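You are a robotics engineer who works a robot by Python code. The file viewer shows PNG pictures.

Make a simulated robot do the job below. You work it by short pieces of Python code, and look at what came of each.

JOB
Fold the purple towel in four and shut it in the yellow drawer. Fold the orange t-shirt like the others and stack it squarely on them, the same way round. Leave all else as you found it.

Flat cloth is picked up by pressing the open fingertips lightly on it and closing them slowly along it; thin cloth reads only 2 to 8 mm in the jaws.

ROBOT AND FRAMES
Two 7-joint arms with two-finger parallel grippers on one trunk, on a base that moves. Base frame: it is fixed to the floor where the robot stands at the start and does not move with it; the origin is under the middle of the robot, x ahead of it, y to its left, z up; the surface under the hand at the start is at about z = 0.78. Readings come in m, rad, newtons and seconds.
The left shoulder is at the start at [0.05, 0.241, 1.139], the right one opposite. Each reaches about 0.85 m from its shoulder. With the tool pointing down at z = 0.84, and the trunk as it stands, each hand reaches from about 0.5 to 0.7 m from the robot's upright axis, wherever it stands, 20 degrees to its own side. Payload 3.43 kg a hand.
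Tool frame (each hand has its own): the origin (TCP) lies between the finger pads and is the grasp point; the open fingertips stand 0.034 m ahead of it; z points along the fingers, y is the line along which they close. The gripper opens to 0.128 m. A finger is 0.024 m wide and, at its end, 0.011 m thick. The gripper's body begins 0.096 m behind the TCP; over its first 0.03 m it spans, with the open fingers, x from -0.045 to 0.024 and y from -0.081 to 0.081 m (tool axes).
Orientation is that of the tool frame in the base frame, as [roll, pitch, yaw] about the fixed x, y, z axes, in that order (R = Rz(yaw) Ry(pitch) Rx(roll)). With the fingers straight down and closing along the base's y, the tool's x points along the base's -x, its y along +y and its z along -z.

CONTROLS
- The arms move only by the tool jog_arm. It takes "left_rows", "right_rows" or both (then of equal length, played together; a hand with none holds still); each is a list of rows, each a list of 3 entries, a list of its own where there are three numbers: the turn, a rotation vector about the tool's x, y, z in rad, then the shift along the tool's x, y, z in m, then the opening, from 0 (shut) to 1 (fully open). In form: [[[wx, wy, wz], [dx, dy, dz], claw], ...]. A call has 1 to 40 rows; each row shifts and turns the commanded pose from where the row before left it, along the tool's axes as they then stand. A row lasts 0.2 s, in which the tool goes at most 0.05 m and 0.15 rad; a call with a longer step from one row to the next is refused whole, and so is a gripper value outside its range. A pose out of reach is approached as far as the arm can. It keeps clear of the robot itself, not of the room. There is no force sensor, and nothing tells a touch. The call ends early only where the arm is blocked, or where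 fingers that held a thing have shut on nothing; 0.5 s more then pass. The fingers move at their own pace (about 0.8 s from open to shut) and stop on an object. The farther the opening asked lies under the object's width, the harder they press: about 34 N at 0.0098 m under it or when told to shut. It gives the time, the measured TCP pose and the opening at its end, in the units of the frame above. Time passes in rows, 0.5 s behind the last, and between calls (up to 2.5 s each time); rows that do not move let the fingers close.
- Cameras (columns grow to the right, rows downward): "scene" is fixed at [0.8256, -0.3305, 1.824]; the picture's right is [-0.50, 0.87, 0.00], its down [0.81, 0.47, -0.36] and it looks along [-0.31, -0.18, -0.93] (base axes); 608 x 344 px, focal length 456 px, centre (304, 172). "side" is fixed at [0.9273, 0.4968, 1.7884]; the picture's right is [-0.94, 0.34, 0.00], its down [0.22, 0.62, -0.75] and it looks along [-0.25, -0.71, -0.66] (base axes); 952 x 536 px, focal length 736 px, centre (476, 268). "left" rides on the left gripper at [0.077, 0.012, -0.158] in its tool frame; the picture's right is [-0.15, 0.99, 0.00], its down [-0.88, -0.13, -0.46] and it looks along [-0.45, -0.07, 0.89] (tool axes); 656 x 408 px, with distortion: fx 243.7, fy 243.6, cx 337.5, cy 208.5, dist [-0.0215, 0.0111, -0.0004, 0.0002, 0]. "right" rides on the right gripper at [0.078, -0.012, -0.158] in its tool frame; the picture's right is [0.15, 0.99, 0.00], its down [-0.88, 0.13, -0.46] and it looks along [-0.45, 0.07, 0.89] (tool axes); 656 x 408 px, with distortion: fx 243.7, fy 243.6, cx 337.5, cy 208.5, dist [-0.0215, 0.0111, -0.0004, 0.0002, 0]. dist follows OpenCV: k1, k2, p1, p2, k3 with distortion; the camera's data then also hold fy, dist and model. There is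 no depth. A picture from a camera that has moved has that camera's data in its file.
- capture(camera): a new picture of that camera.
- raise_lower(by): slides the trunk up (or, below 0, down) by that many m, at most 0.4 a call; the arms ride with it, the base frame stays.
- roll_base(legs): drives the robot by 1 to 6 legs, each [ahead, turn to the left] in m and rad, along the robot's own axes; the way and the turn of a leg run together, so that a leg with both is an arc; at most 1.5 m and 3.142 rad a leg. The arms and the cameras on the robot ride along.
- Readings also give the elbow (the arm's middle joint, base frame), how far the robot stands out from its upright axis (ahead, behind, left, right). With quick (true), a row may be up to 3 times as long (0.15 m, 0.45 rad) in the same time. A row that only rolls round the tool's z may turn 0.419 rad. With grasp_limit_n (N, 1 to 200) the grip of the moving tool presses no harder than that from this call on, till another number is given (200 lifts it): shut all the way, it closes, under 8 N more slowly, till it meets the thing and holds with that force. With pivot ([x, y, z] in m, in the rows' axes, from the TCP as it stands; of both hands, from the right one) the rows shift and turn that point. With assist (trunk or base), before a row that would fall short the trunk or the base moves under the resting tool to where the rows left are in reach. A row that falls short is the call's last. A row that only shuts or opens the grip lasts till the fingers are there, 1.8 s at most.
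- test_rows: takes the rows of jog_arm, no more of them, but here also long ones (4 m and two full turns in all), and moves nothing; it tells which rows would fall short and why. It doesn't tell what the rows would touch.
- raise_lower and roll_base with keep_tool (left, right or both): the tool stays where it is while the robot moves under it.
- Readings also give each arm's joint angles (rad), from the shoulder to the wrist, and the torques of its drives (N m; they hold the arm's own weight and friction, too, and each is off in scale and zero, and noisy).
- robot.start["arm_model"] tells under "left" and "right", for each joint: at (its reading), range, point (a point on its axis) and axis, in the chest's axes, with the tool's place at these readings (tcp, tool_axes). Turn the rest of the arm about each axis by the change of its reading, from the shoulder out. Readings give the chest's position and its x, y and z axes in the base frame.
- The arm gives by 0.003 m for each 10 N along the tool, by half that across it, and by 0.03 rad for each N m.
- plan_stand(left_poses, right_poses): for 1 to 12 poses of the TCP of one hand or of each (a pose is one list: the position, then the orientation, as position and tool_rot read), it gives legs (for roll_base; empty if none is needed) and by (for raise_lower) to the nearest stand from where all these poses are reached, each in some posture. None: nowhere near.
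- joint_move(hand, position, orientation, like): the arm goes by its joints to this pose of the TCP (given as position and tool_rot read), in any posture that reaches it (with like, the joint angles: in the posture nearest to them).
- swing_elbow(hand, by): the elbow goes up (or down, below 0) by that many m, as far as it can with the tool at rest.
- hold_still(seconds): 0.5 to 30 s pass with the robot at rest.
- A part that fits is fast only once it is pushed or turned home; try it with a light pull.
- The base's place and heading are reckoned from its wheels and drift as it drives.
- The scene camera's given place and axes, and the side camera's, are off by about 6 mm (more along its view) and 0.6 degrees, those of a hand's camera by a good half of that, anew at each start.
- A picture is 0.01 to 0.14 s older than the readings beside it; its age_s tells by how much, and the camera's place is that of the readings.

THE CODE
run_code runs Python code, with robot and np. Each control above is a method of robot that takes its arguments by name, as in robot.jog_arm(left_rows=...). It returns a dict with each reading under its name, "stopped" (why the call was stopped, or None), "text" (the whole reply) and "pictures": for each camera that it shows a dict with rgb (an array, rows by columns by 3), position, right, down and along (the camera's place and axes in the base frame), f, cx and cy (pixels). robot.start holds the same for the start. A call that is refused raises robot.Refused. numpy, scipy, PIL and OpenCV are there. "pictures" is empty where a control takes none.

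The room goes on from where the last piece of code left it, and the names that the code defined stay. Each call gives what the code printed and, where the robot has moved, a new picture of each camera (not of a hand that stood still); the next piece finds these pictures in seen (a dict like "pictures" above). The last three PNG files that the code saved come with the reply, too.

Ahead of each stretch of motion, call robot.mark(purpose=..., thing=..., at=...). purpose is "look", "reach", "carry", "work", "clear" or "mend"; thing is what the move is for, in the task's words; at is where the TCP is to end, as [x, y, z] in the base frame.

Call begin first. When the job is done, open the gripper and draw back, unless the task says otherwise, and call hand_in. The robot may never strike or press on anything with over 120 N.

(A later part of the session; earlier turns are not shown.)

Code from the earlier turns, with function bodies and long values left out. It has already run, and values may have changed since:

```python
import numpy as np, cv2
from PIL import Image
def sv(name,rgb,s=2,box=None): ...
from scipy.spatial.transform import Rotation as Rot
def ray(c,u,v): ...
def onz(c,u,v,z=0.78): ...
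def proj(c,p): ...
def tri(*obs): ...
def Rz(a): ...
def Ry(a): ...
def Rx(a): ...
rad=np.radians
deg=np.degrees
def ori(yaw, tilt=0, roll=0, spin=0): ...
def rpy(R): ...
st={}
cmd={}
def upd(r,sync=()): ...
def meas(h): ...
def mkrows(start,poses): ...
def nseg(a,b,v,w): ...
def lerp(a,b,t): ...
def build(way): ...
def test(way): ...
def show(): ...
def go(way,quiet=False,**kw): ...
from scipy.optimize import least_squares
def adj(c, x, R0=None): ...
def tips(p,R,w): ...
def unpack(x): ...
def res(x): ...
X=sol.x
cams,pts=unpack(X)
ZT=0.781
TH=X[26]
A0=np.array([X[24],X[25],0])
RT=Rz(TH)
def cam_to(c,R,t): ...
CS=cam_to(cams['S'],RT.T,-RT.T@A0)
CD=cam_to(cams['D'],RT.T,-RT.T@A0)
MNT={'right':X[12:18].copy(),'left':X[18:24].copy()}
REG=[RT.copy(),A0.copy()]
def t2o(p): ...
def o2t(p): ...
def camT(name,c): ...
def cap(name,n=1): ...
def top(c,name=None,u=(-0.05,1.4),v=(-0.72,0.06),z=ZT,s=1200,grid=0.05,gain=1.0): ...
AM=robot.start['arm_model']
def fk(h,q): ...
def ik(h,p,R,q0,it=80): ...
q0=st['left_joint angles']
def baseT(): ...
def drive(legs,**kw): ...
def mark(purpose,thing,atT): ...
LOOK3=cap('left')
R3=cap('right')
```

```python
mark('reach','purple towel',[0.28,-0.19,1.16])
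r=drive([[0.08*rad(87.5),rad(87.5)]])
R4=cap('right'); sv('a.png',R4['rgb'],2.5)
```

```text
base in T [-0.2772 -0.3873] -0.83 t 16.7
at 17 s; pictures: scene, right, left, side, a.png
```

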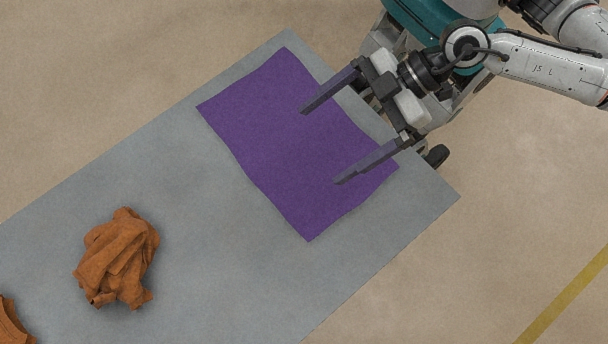

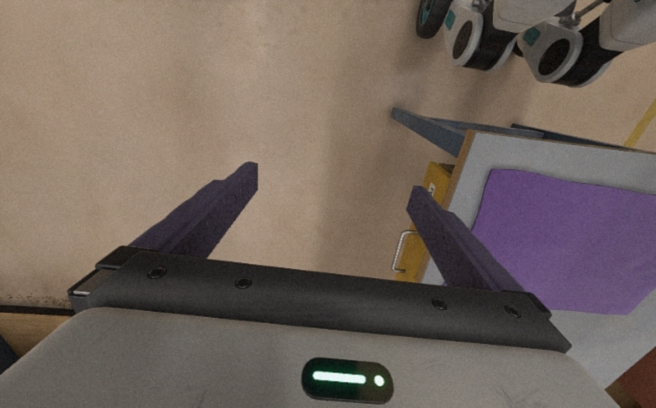

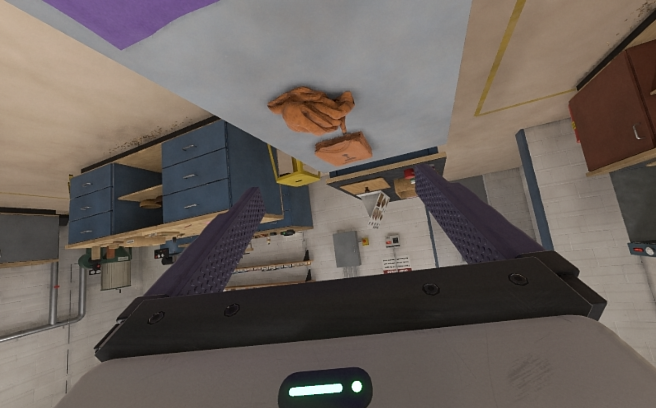

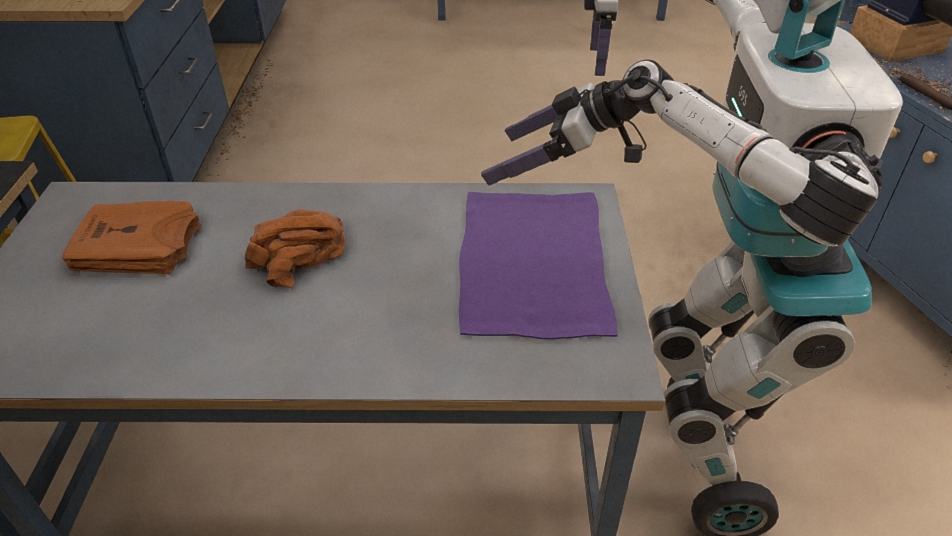

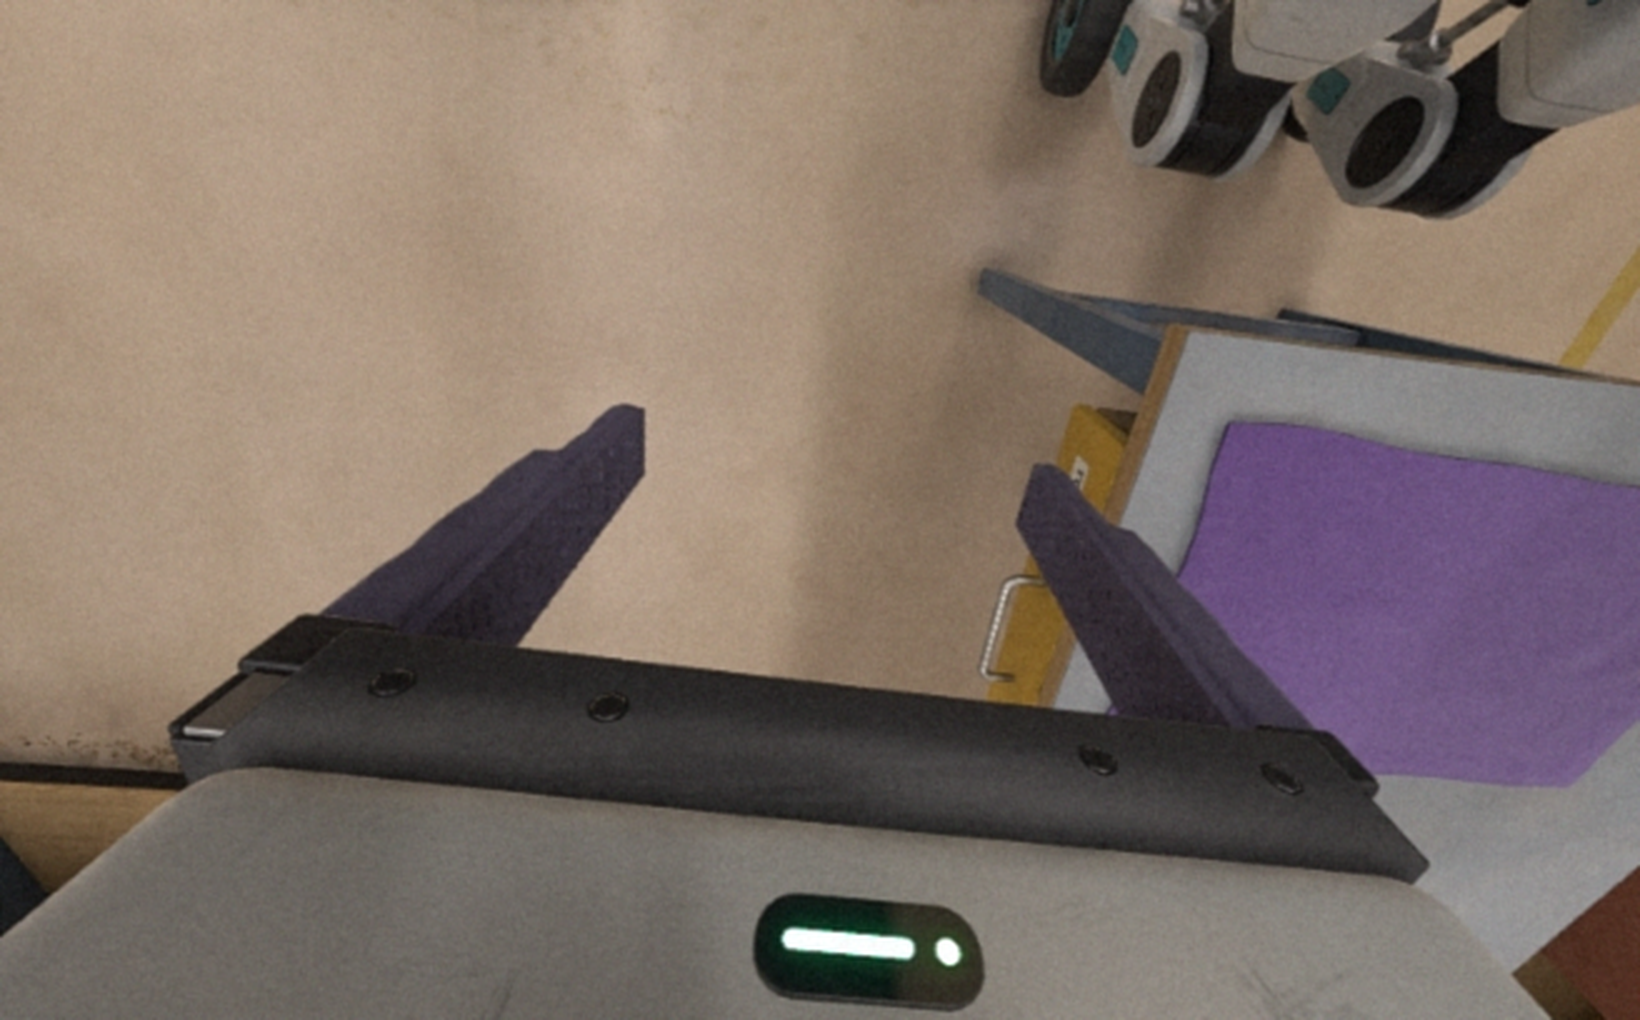

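```python
TP={k:o2t(v) for k,v in pts.items() if k[-1] not in '01'}
def register(pobs=(),eobs=(),tobs=(),apply=True):
    # pobs: (camT,u,v,point in T); eobs: (camT,u,v,'BC'); tobs: (fixed cam,u,v,hand,index)
    b=np.r_[baseT()[:2],0]
    def tf(x): R=Rz(x[2]); return R,b-R@b+np.r_[x[:2],0]
    def res(x):
        R,t=tf(x); r=[]
        for c,u,v,p in pobs: r+=list(proj(cam_to(c,R,t),TP[p] if isinstance(p,str) else np.array(p))[0]-[u,v])
        for c,u,v,k in eobs:
            o,d=ray(cam_to(c,R,t),u,v); n=np.cross(TP[k[0]]-o,TP[k[1]]-o); r.append(n@d/np.linalg.norm(n)*c['f'])
        for c,u,v,h,i in tobs: r+=list(proj(c,R@o2t(tips(*meas(h),st[h+'_width'])[i])+t)[0]-[u,v])
        return np.array(r)
    s=least_squares(res,np.zeros(3),loss='soft_l1'); print('shift',s.x[:2],'deg',deg(s.x[2]),'res',np.round(res(s.x),1))
    if apply:
        R,t=tf(s.x); R0,t0=REG; REG[0]=R0@R.T; REG[1]=t0-R0@R.T@t
        bb=baseT(); print('base in T',np.round(bb[:2],4),round(deg(bb[2]),2))
    return s.x
k=2.5
register([(R4,1187/k,327/k,'B'),(R4,1229/k,422/k,'nr'),(R4,1570/k,785/k,'fl')],
 [(R4,1640/k,383/k,'AB'),(R4,1056/k,706/k,'BC'),(R4,1513/k,973/k,'AE')],
 [(CD,486,178,'left',1),(CD,509,133.5,'left',0),(CD,600,74,'right',1),(CS,336,181,'left',1),(CS,302.5,111,'left',0)])
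R4=cap('right',3); L4=cap('left',3)
def onv(c,u,v,vv):
    o,d=ray(c,u,v); return o+d*(vv-o[1])/d[1]
for vv in(-0.64,-0.655,-0.67):
    print(vv,[onv(R4,a/k,b/k,vv) for a,b in[(1074,405),(1127,437),(1012,678),(1040,580)]])
    print('   bar',[onv(R4,a/k,b/k,vv-0.035) for a,b in[(1008,582),(984,672)]])
sv('a.png',R4['rgb'],8,(370,130,500,300))
top(R4,'b.png',u=(-0.05,0.5),v=(-0.8,-0.1)); top(L4,'c.png',u=(0.25,1.4));
```

```text
shift [-0.0239 -0.0003] deg -0.8916458602503619 res [ 2.2  3.3 -0.1  0.2 -1.9  0.2  1.5  0.3  0.1  0.2 -0.4  0.1  0.5 -0.4
  1.4 -0.6  1.4 -1.   1.9]
base in T [-0.3011 -0.3876] -1.72
-0.64 [array([ 0.0992, -0.64  ,  0.5926]), array([ 0.0912, -0.64  ,  0.7119]), array([ 0.406 , -0.64  ,  0.6428]), array([ 0.277 , -0.64  ,  0.6362])]
   bar [array([ 0.2805, -0.675 ,  0.6409]), array([ 0.3986, -0.675 ,  0.6456])]
-0.655 [array([ 0.0906, -0.655 ,  0.628 ]), array([ 0.0831, -0.655 ,  0.7401]), array([ 0.3789, -0.655 ,  0.6752]), array([ 0.2578, -0.655 ,  0.669 ])]
   bar [array([ 0.2579, -0.69  ,  0.6787]), array([ 0.3676, -0.69  ,  0.6831])]
-0.67 [array([ 0.0821, -0.67  ,  0.6634]), array([ 0.0751, -0.67  ,  0.7683]), array([ 0.3519, -0.67  ,  0.7076]), array([ 0.2385, -0.67  ,  0.7018])]
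   bar [array([ 0.2352, -0.705 ,  0.7166]), array([ 0.3367, -0.705 ,  0.7206])]
at 17 s; pictures: a.png, b.png, c.png
```

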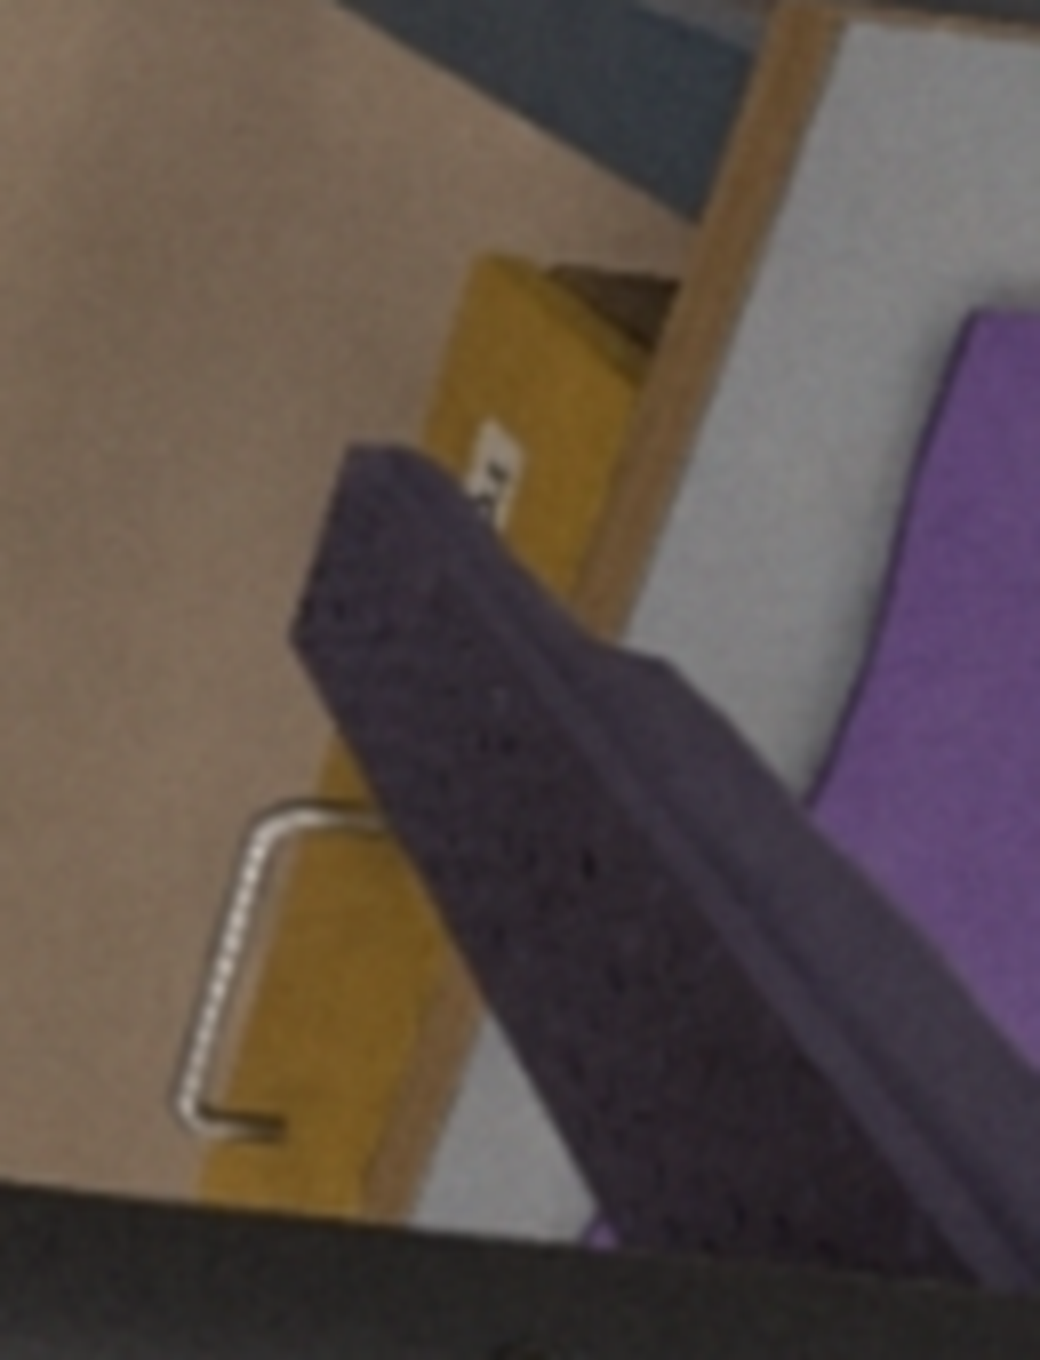

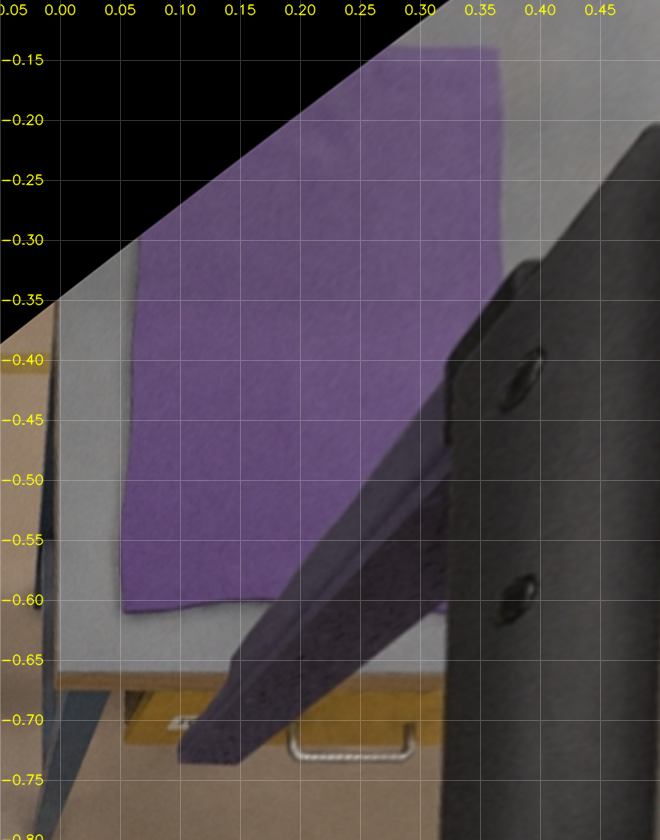

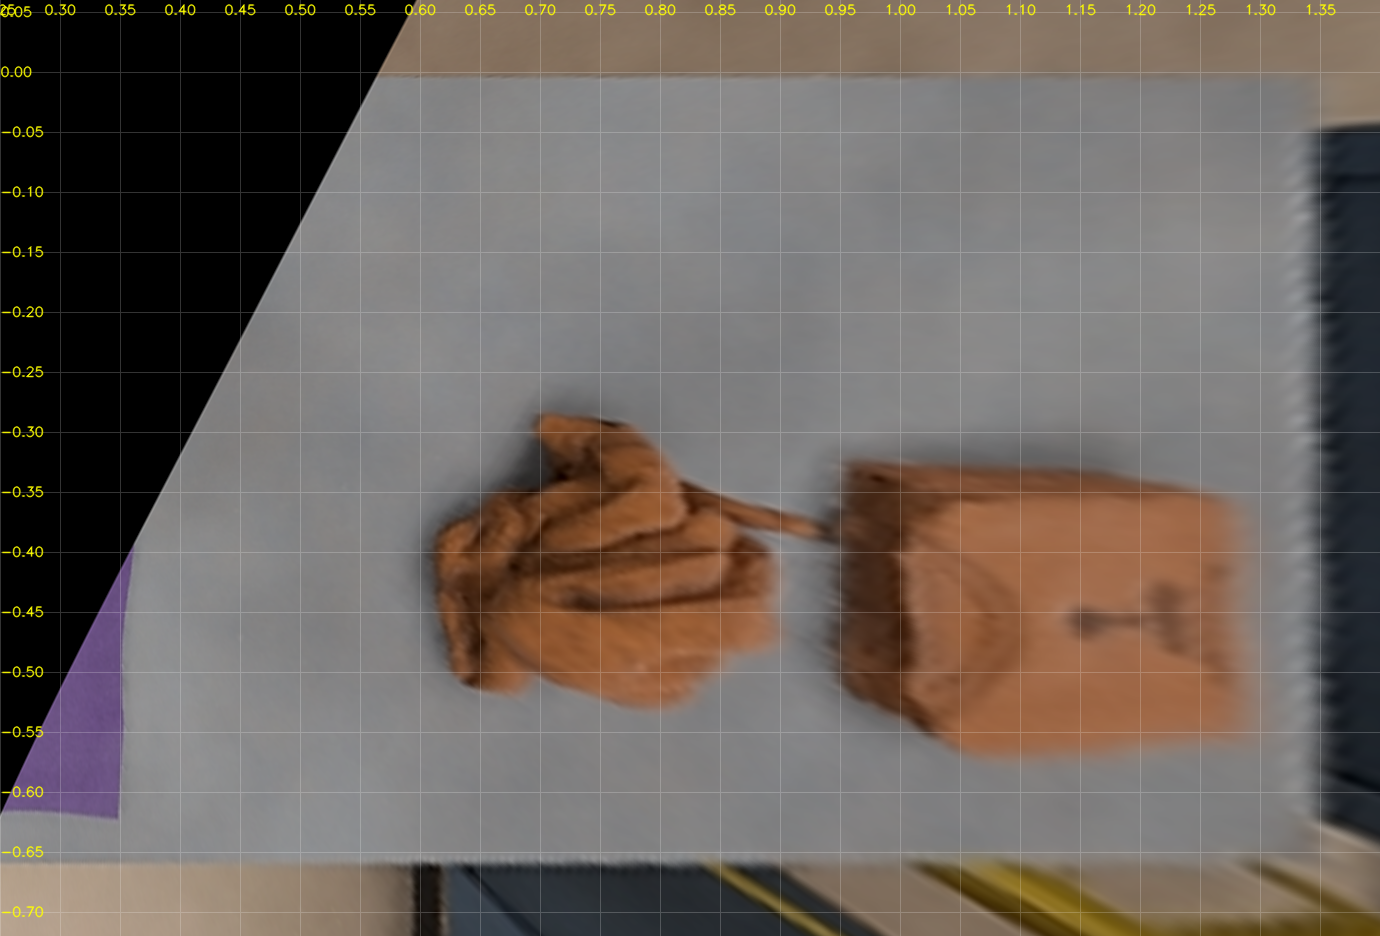

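```python
def cv(way):
    out=[]
    for s in way:
        d=dict(s)
        for h in('left','right'):
            if h in s:
                t=(list(s[h])+[None]*3)[:3]
                d[h]=(t2o(t[0]) if t[0] is not None else None, REG[0]@t[1] if t[1] is not None else None, t[2])
        out.append(d)
    return out
def measT(h): p,R=meas(h); return o2t(p),REG[0].T@R
def cmdT(h): return o2t(cmd[h][0]),REG[0].T@cmd[h][1]
def tipT(h): p,R=measT(h); return p+R[:,2]*0.034
def show():
    for h in('left','right'):
        p,R=measT(h); pc,Rc=cmdT(h)
        print(h,'tip',tipT(h),'err',np.round((p-pc)*1000,1),'rot',round(float(np.linalg.norm(Rot.from_matrix(R.T@Rc).as_rotvec())),3),'w',st[h+'_width'],'q',np.round(st[h+'_joint angles'],2),'elb',np.round(o2t(st[h+'_elbow']),2))
    print('t',st['time'],'chest z',st['chest position'][2])
def goT(way,**kw): return go(cv(way),**kw)
def testT(way): return 'every row is in reach' in test(cv(way))['text']
def tp(tip,R,w=None):   # pose from the fingertips' place; w opening in m
    return (np.array(tip,float)-R[:,2]*0.034,R,None if w is None else w/0.128)
def lean(R,axis,a): return Rot.from_rotvec(np.array(axis,float)/np.linalg.norm(axis)*rad(a)).as_matrix()@R
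RL,RR=ori(-90),ori(90)
pl=np.array([0.208,-0.186,0]); pr=np.array([0.200,-0.578,0]); Z=np.array([0,0,1.])
w1=[dict(left=tp(pl+Z*0.90,RL,0.05),right=tp(pr+Z*0.90+[-0.02,-0.04,0],RR,0.05)),dict(left=tp(pl+Z*0.81,RL),right=tp(pr+Z*0.81,RR))]
w2=[dict(left=tp(pl+Z*0.78,RL),right=tp(pr+Z*0.78,RR)),dict(left=tp(pl+Z*0.98,RL),right=tp(pr+Z*0.98,RR)),
    dict(left=tp(pl+Z*0.93+[0.06,0,0],RL),right=tp(pr+Z*0.93+[0.06,0,0],RR)),
    dict(left=tp(pl+Z*0.795+[-0.06,0,0],lean(RL,[0,-1,0],45)),right=tp(pr+Z*0.795+[-0.06,0,0],lean(RR,[0,-1,0],45))),
    dict(left=tp(pl+Z*0.83+[-0.095,0,0],lean(RL,[0,-1,0],45)),right=tp(pr+Z*0.83+[-0.095,0,0],lean(RR,[0,-1,0],45)))]
print(lean(RL,[0,-1,0],45)[:,2])
testT(w1); testT(w1+w2)
```

```text
[ 0.7071  0.     -0.7071]
15 rows; every row is in reach
31 rows; left hand would fall short: row 31 (row 31: joint 4 at its end (1 is at the shoulder); short by 0.021 m and 0.0 rad; the last pose is in reach with the trunk moved by 0.05 m; with assist the robot looks for a place from which the rows are in reach)
right hand would fall short: row 31 (row 31: joint 4 at its end (1 is at the shoulder); short by 0.013 m and 0.0 rad; the last pose is in reach with the trunk moved by 0.05 m; with assist the robot looks for a place from which the rows are in reach)
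at 17 s; pictures: scene, side
```

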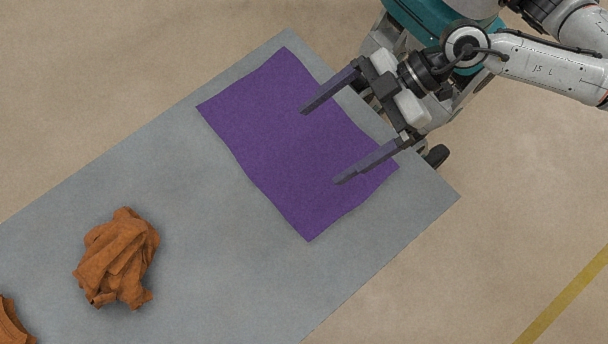

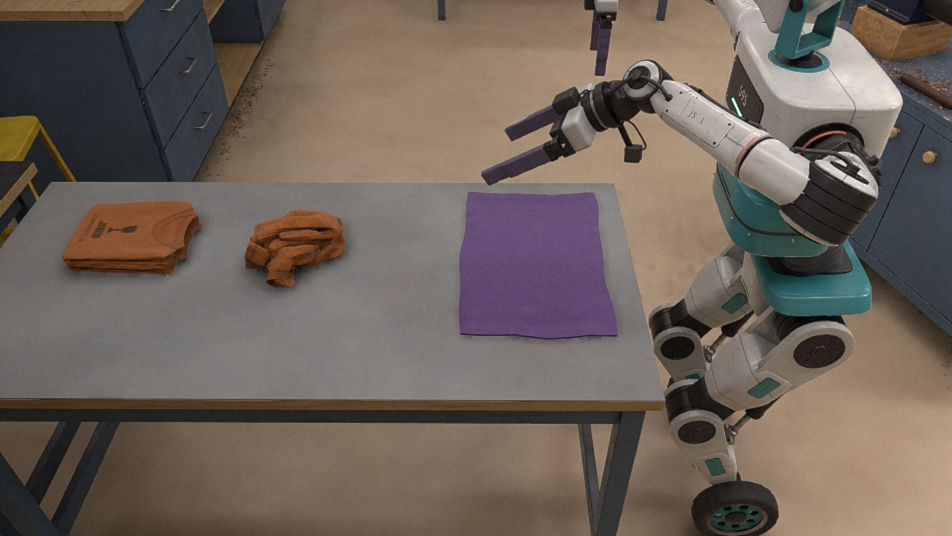

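```python
mark('reach','purple towel',pl+Z*0.844)
goT(w1)
cl,cr=cap('left',2),cap('right',2)
a=top(cl,None,u=(0.0,0.42),v=(-0.42,-0.05),z=0.787,s=1800); b=top(cr,None,u=(0.0,0.42),v=(-0.72,-0.35),z=0.787,s=1800)
Image.fromarray(np.hstack([a[:660],b[:660]])).save('a.png')
```

```text
left tip [ 0.2078 -0.1861  0.8101] err [-0.2 -0.2  0.1] rot 0.005 w 0.05 q [ 1.83  0.63 -2.14  1.59  1.79 -1.17 -0.69] elb [0.02 0.01 1.19]
right tip [ 0.1998 -0.5781  0.81  ] err [-0.2 -0.1  0. ] rot 0.003 w 0.05 q [ 1.78  0.55 -2.06  1.55  1.77 -1.2  -0.68] elb [ 0.01 -0.78  1.18]
t 20.2 chest z 1.1386
at 20 s; pictures: scene, right, left, side, a.png
```

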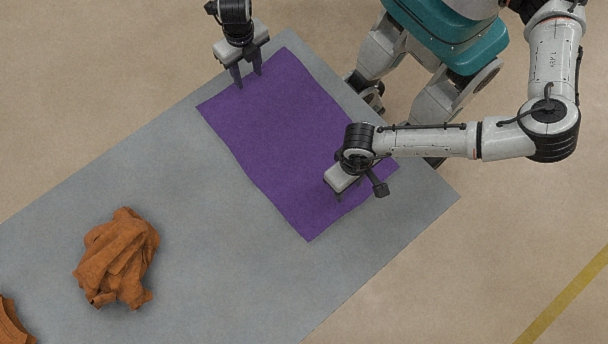

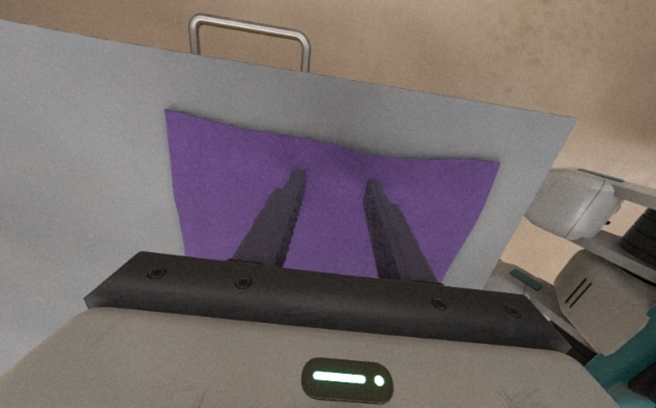

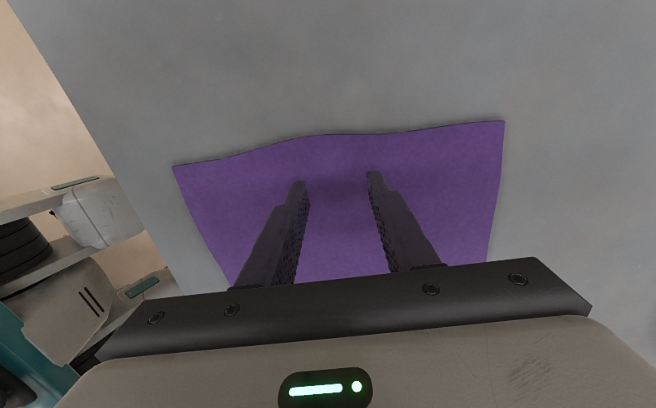

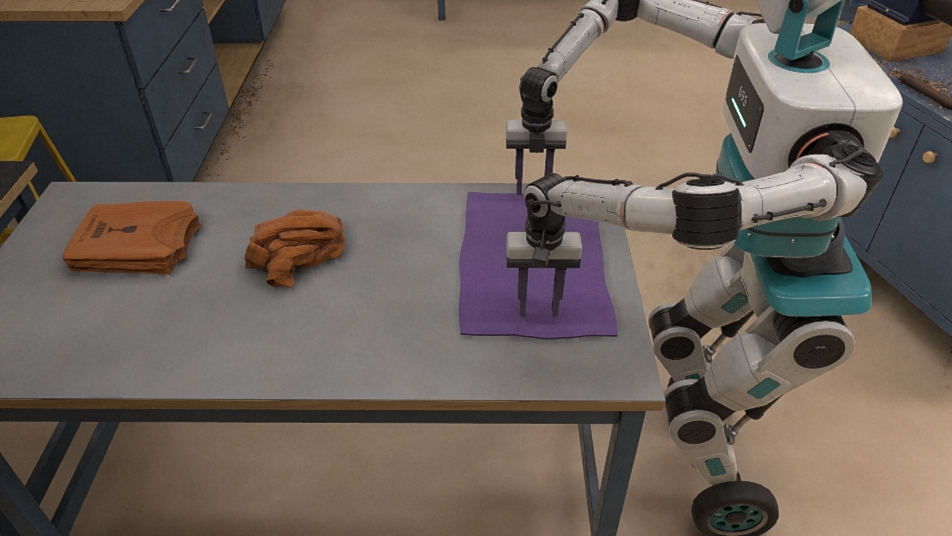

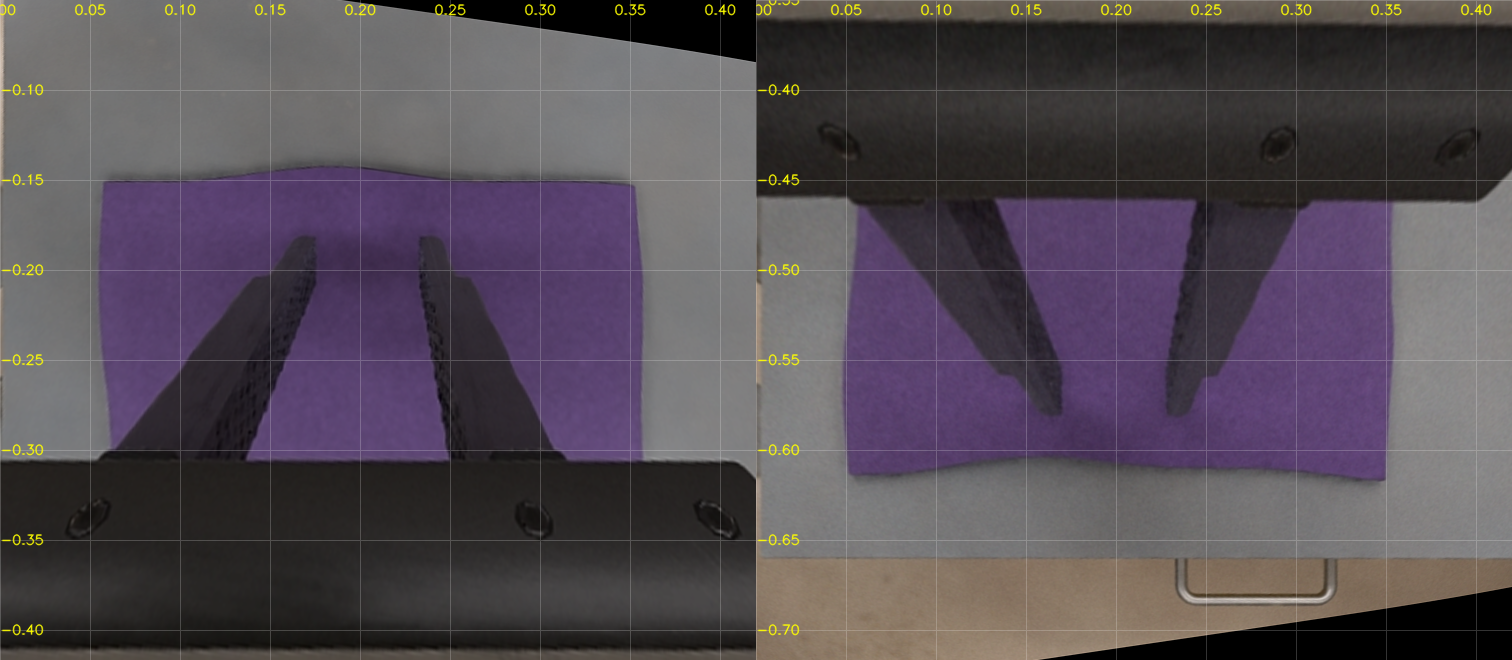

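```python
HC=cr
print('handle',tri((R4,1008/2.5,584/2.5),(cr,303,37)),tri((R4,984/2.5,670/2.5),(cr,196,19)))
print('towel z',tri((R4,1229/2.5,422/2.5),(cr,499,162)))
pl=np.array([0.2055,-0.183,0]); pr=np.array([0.200,-0.578,0])
mark('reach','purple towel',pl+Z*0.816)
goT([dict(left=tp(pl+Z*0.790,RL),right=tp(pr+Z*0.790,RR),n=2),dict(left=tp(pl+Z*0.781,RL),right=tp(pr+Z*0.781,RR),n=2)])
print(st['left_joint torques'],st['right_joint torques'])
```

```text
handle (array([ 0.252 , -0.6946,  0.6919]), [0.00017488918313679163, 0.00017488918313680519]) (array([ 0.3623, -0.6935,  0.6888]), [0.0018412425392876402, 0.0018412425392874254])
towel z (array([ 0.0518, -0.6133,  0.7851]), [0.0001724510560581936, 0.00017245105605828243])
left tip [ 0.2054 -0.1831  0.7836] err [-0.3 -0.1  2.6] rot 0.006 w 0.05 q [ 1.79  0.62 -2.17  1.58  1.76 -1.11 -0.68] elb [0.02 0.01 1.18]
right tip [ 0.2001 -0.578   0.784 ] err [-0.1 -0.   3. ] rot 0.005 w 0.05 q [ 1.72  0.54 -2.07  1.53  1.73 -1.16 -0.67] elb [ 0.01 -0.78  1.17]
t 21.4 chest z 1.1386
[11.28, -1.75, 7.2, -1.2, 0.12, 0.43, -0.32] [11.41, -0.18, 5.3, -0.22, -0.2, 0.26, 0.04]
at 21 s; pictures: scene, right, left, side
```

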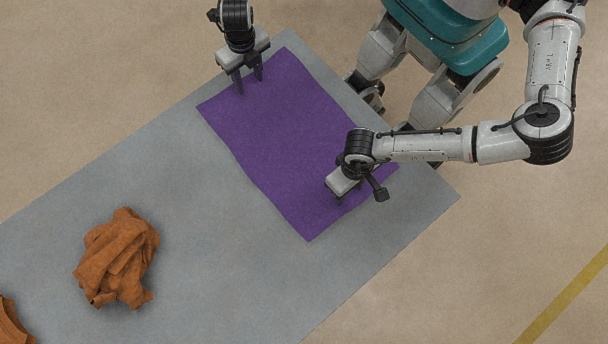

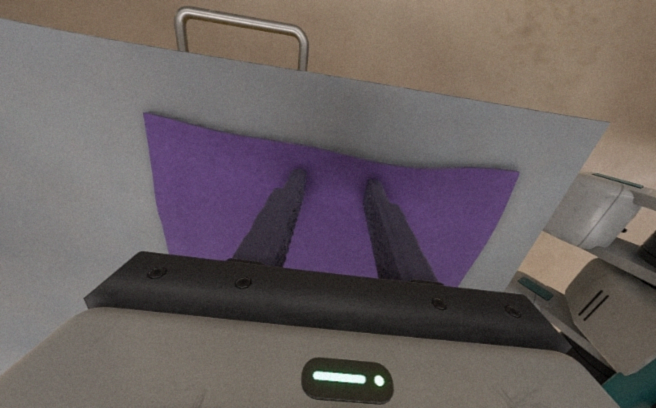

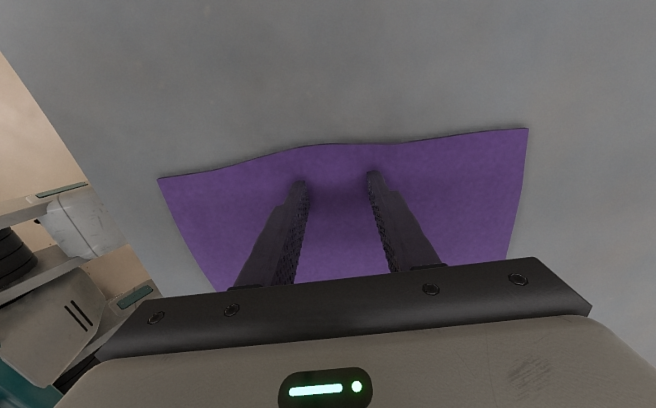

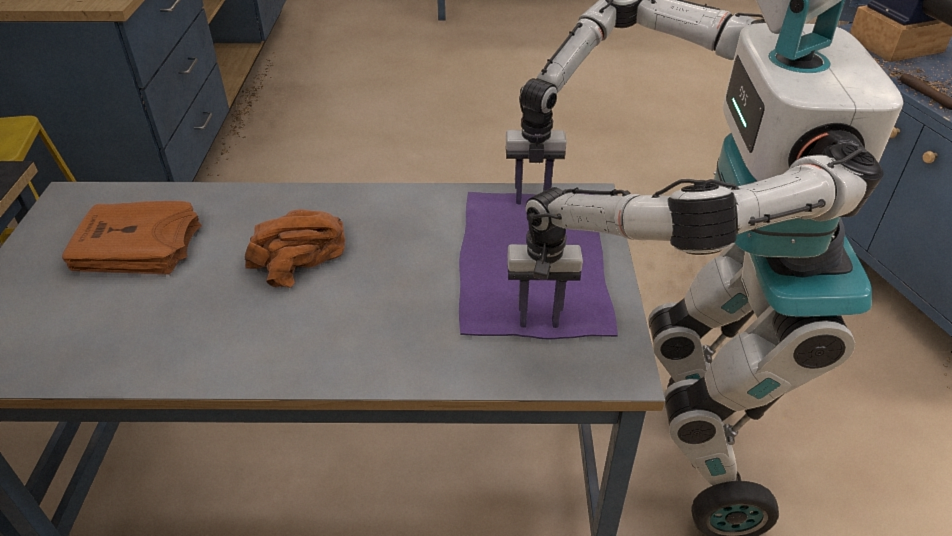

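```python
mark('reach','purple towel',pl+Z*0.816)
goT([dict(left=(None,None,0),right=(None,None,0),n=7),dict(left=(None,None,0),right=(None,None,0),n=1)])
```

```text
left tip [ 0.2066 -0.1838  0.7836] err [ 1.1 -0.6  2.6] rot 0.005 w 0.0044 q [ 1.78  0.63 -2.16  1.57  1.76 -1.1  -0.69] elb [0.02 0.01 1.18]
right tip [ 0.2005 -0.5774  0.7839] err [0.6 0.6 2.9] rot 0.006 w 0.0044 q [ 1.72  0.53 -2.07  1.51  1.74 -1.16 -0.68] elb [ 0.01 -0.78  1.17]
t 30.5 chest z 1.141
at 31 s; pictures: scene, right, left, side
```

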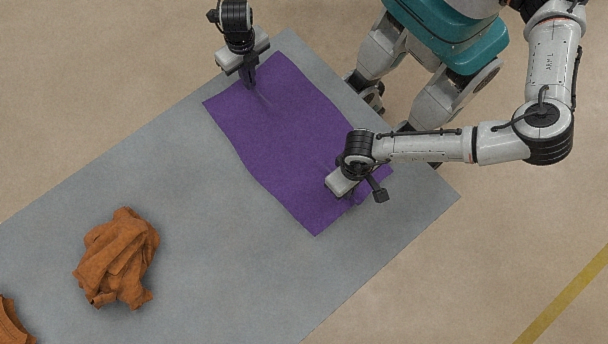

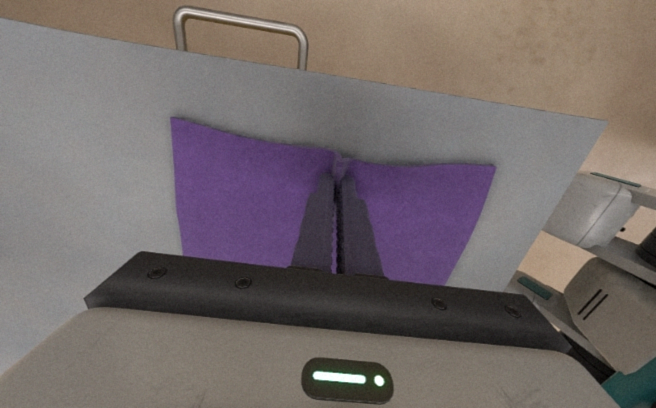

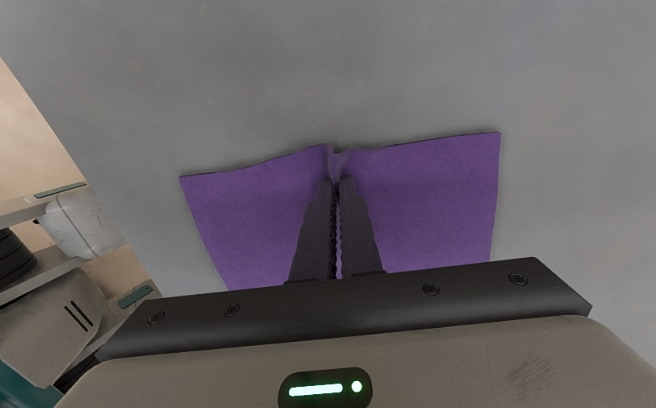

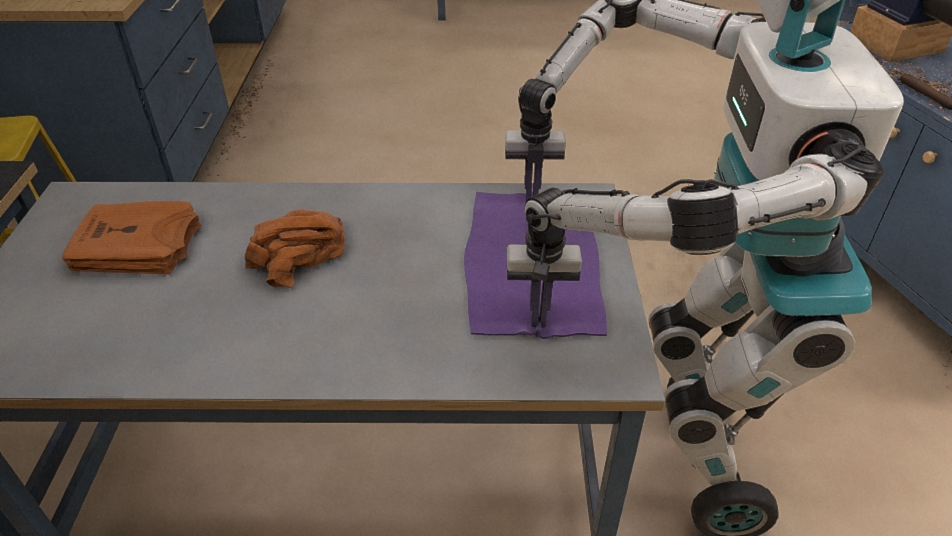

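```python
def both(u,z,a,dv=0.0,w=None,**k):
    return dict(left=tp([u,-0.183+dv,z],lean(RL,[0,-1,0],a),w),right=tp([u,-0.578-dv,z],lean(RR,[0,-1,0],a),w),**k)
w=[both(0.204,0.83,0,v=0.025),both(0.22,0.92,3,0.001,v=0.03),both(0.26,0.955,8,0.002,v=0.03),both(0.345,0.955,16,0.002,v=0.03)]
wl=[both(0.325,0.915,20,0.002,v=0.025),both(0.28,0.888,27,0.002,v=0.025),both(0.23,0.845,37,0.002,v=0.025),both(0.185,0.793,47,0.002,v=0.025)]
if testT(w+wl+[both(0.155,0.82,47)]):
    mark('work','purple towel',[0.335,-0.183,0.99]); goT(w)
```

```text
23 rows; every row is in reach
left tip [ 0.3454 -0.1817  0.955 ] err [ 0.3 -0.7  0. ] rot 0.004 w 0.0044 q [ 1.98  0.52 -2.04  1.24  1.81 -1.23 -0.89] elb [ 0.02 -0.02  1.24]
right tip [ 0.3453 -0.5793  0.9554] err [0.3 0.7 0.4] rot 0.001 w 0.0041 q [ 1.91  0.4  -1.95  1.13  1.79 -1.27 -0.91] elb [ 0.02 -0.74  1.23]
t 33.2 chest z 1.1393
at 33 s; pictures: scene, right, left, side
```

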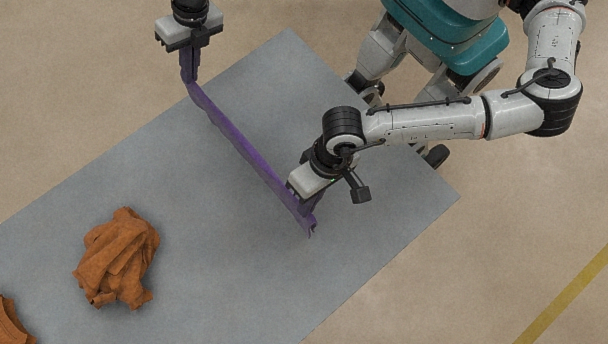

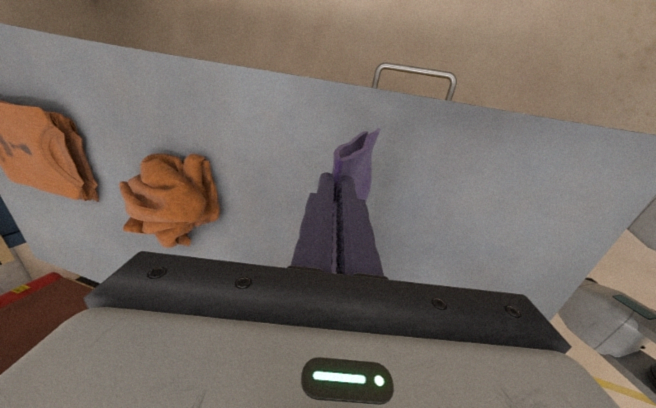

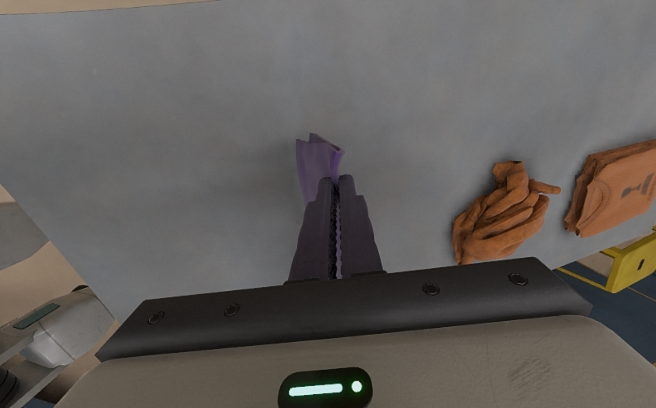

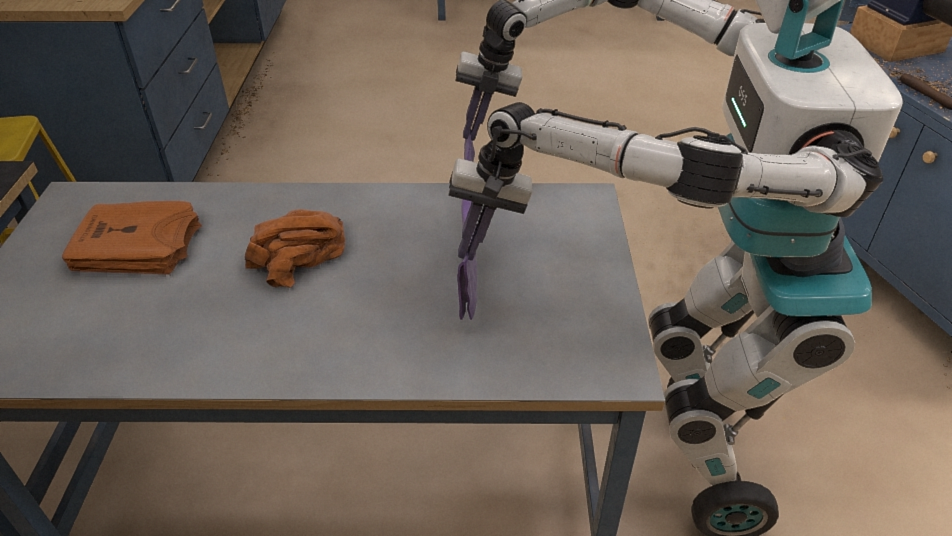

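```python
mark('work','purple towel',[0.16,-0.183,0.816]); goT(wl)
top(cap('scene'),'a.png',u=(-0.05,0.6),s=1400)
```

```text
left tip [ 0.1858 -0.1814  0.7931] err [ 0.9 -0.4  0.2] rot 0.006 w 0.0044 q [ 1.52  0.92 -2.19  2.3   0.19 -1.25  0.32] elb [-0.04  0.08  1.12]
right tip [ 0.1847 -0.5801  0.7928] err [-0.3 -0.1 -0.2] rot 0.005 w 0.0041 q [ 1.53  0.78 -2.18  2.25  0.23 -1.25  0.35] elb [-0.03 -0.84  1.12]
t 37.1 chest z 1.1398
at 37 s; pictures: scene, right, left, side, a.png
```

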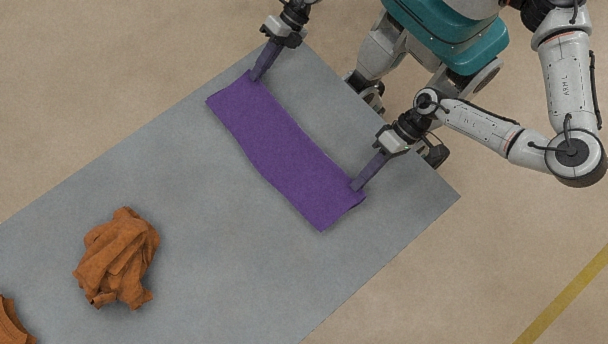

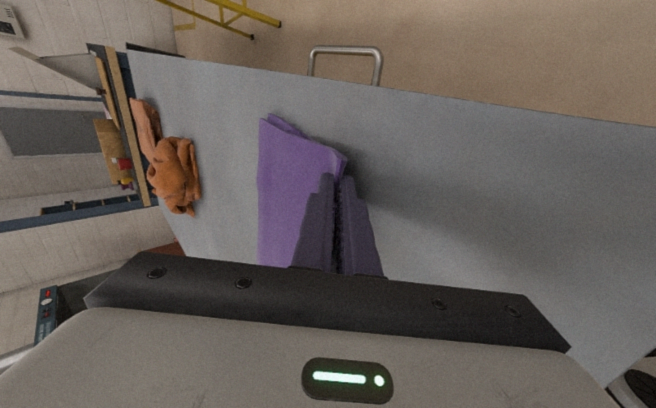

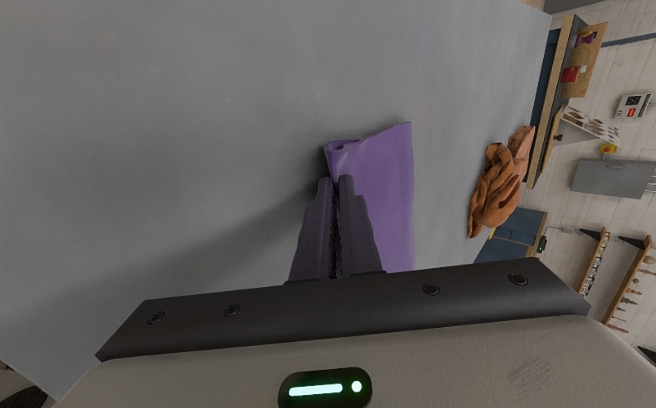

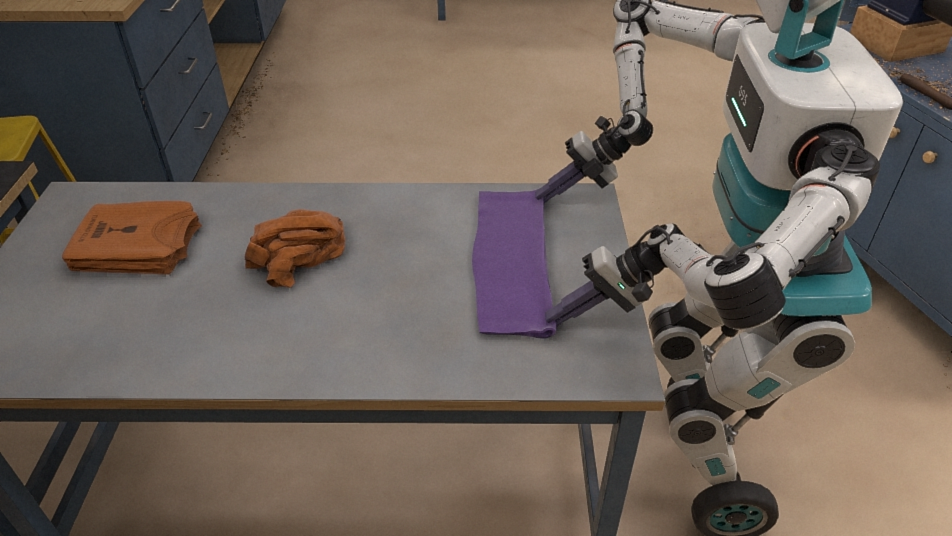

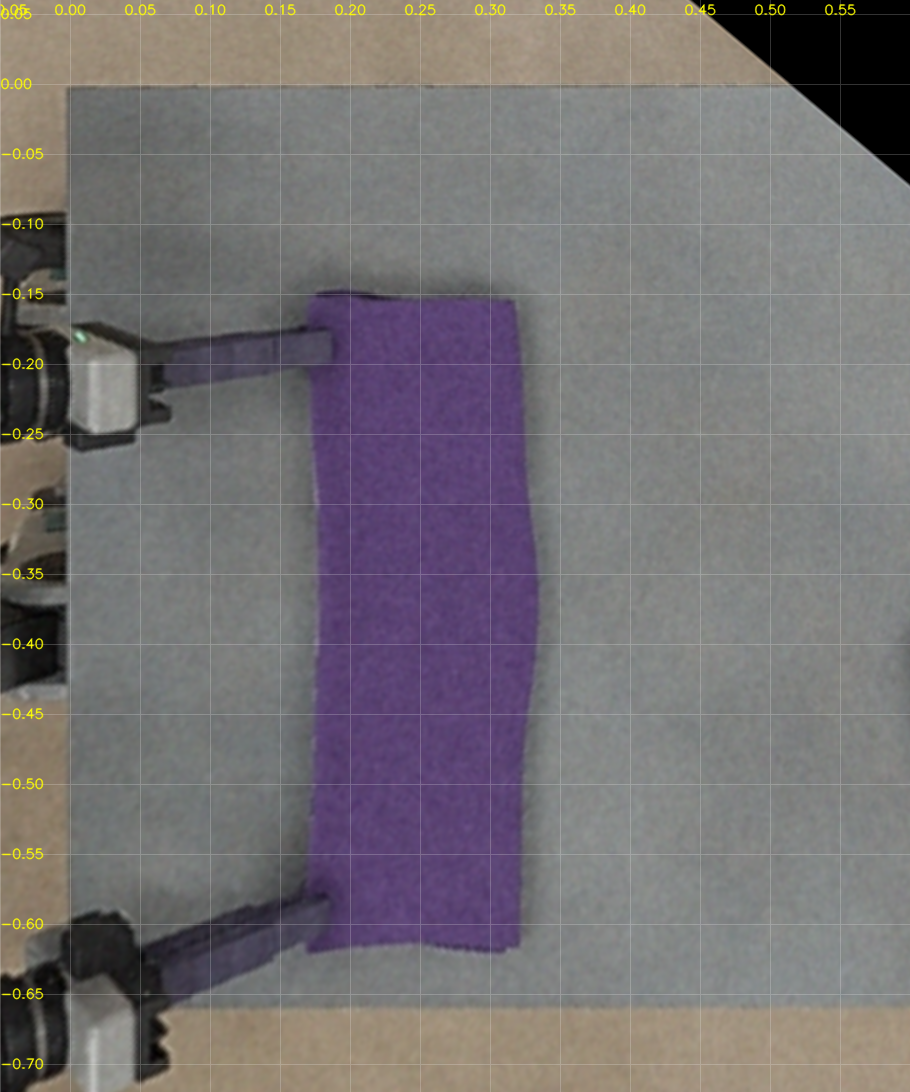

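```python
R0=ori(0); pm=np.array([0.252,-0.384,0])
wa=[both(0.183,0.799,47,0.002,w=0.018,n=3),both(0.158,0.822,47,0.002,w=0.022,v=0.02)]
wb=[dict(left=tp([0.16,-0.14,0.90],lean(RL,[0,-1,0],40),0.03),right=tp([0.19,-0.53,0.88],lean(ori(60),[0,-1,0],30),0.04)),
    dict(left=tp([0.19,-0.08,0.93],lean(RL,[0,-1,0],45),0.03),right=tp(pm+Z*0.85,R0,0.07)),dict(right=tp(pm+Z*0.81,R0,0.07))]
if testT(wa+wb):
    mark('clear','purple towel',[0.135,-0.58,0.845]); goT(wa,quiet=True)
    mark('reach','purple towel',pm+Z*0.844); goT(wb)
    top(cap('scene'),'a.png',u=(-0.05,0.6),s=1400,z=0.79); top(cap('right'),'b.png',u=(-0.05,0.6),s=1400,z=0.79)
```

```text
20 rows; every row is in reach
left tip [ 0.1903 -0.0793  0.9301] err [0.2 0.7 0.1] rot 0.002 w 0.0281 q [ 1.97  1.46 -2.05  2.42  0.81 -1.1  -0.38] elb [-0.18  0.16  1.15]
right tip [ 0.2516 -0.3841  0.8103] err [-0.3 -0.1  0.3] rot 0.003 w 0.0696 q [ 1.47 -0.04 -1.6   0.88  1.51 -1.49  0.9 ] elb [ 0.05 -0.61  1.11]
t 42.4 chest z 1.1374
at 42 s; pictures: scene, right, left, side, a.png, b.png
```

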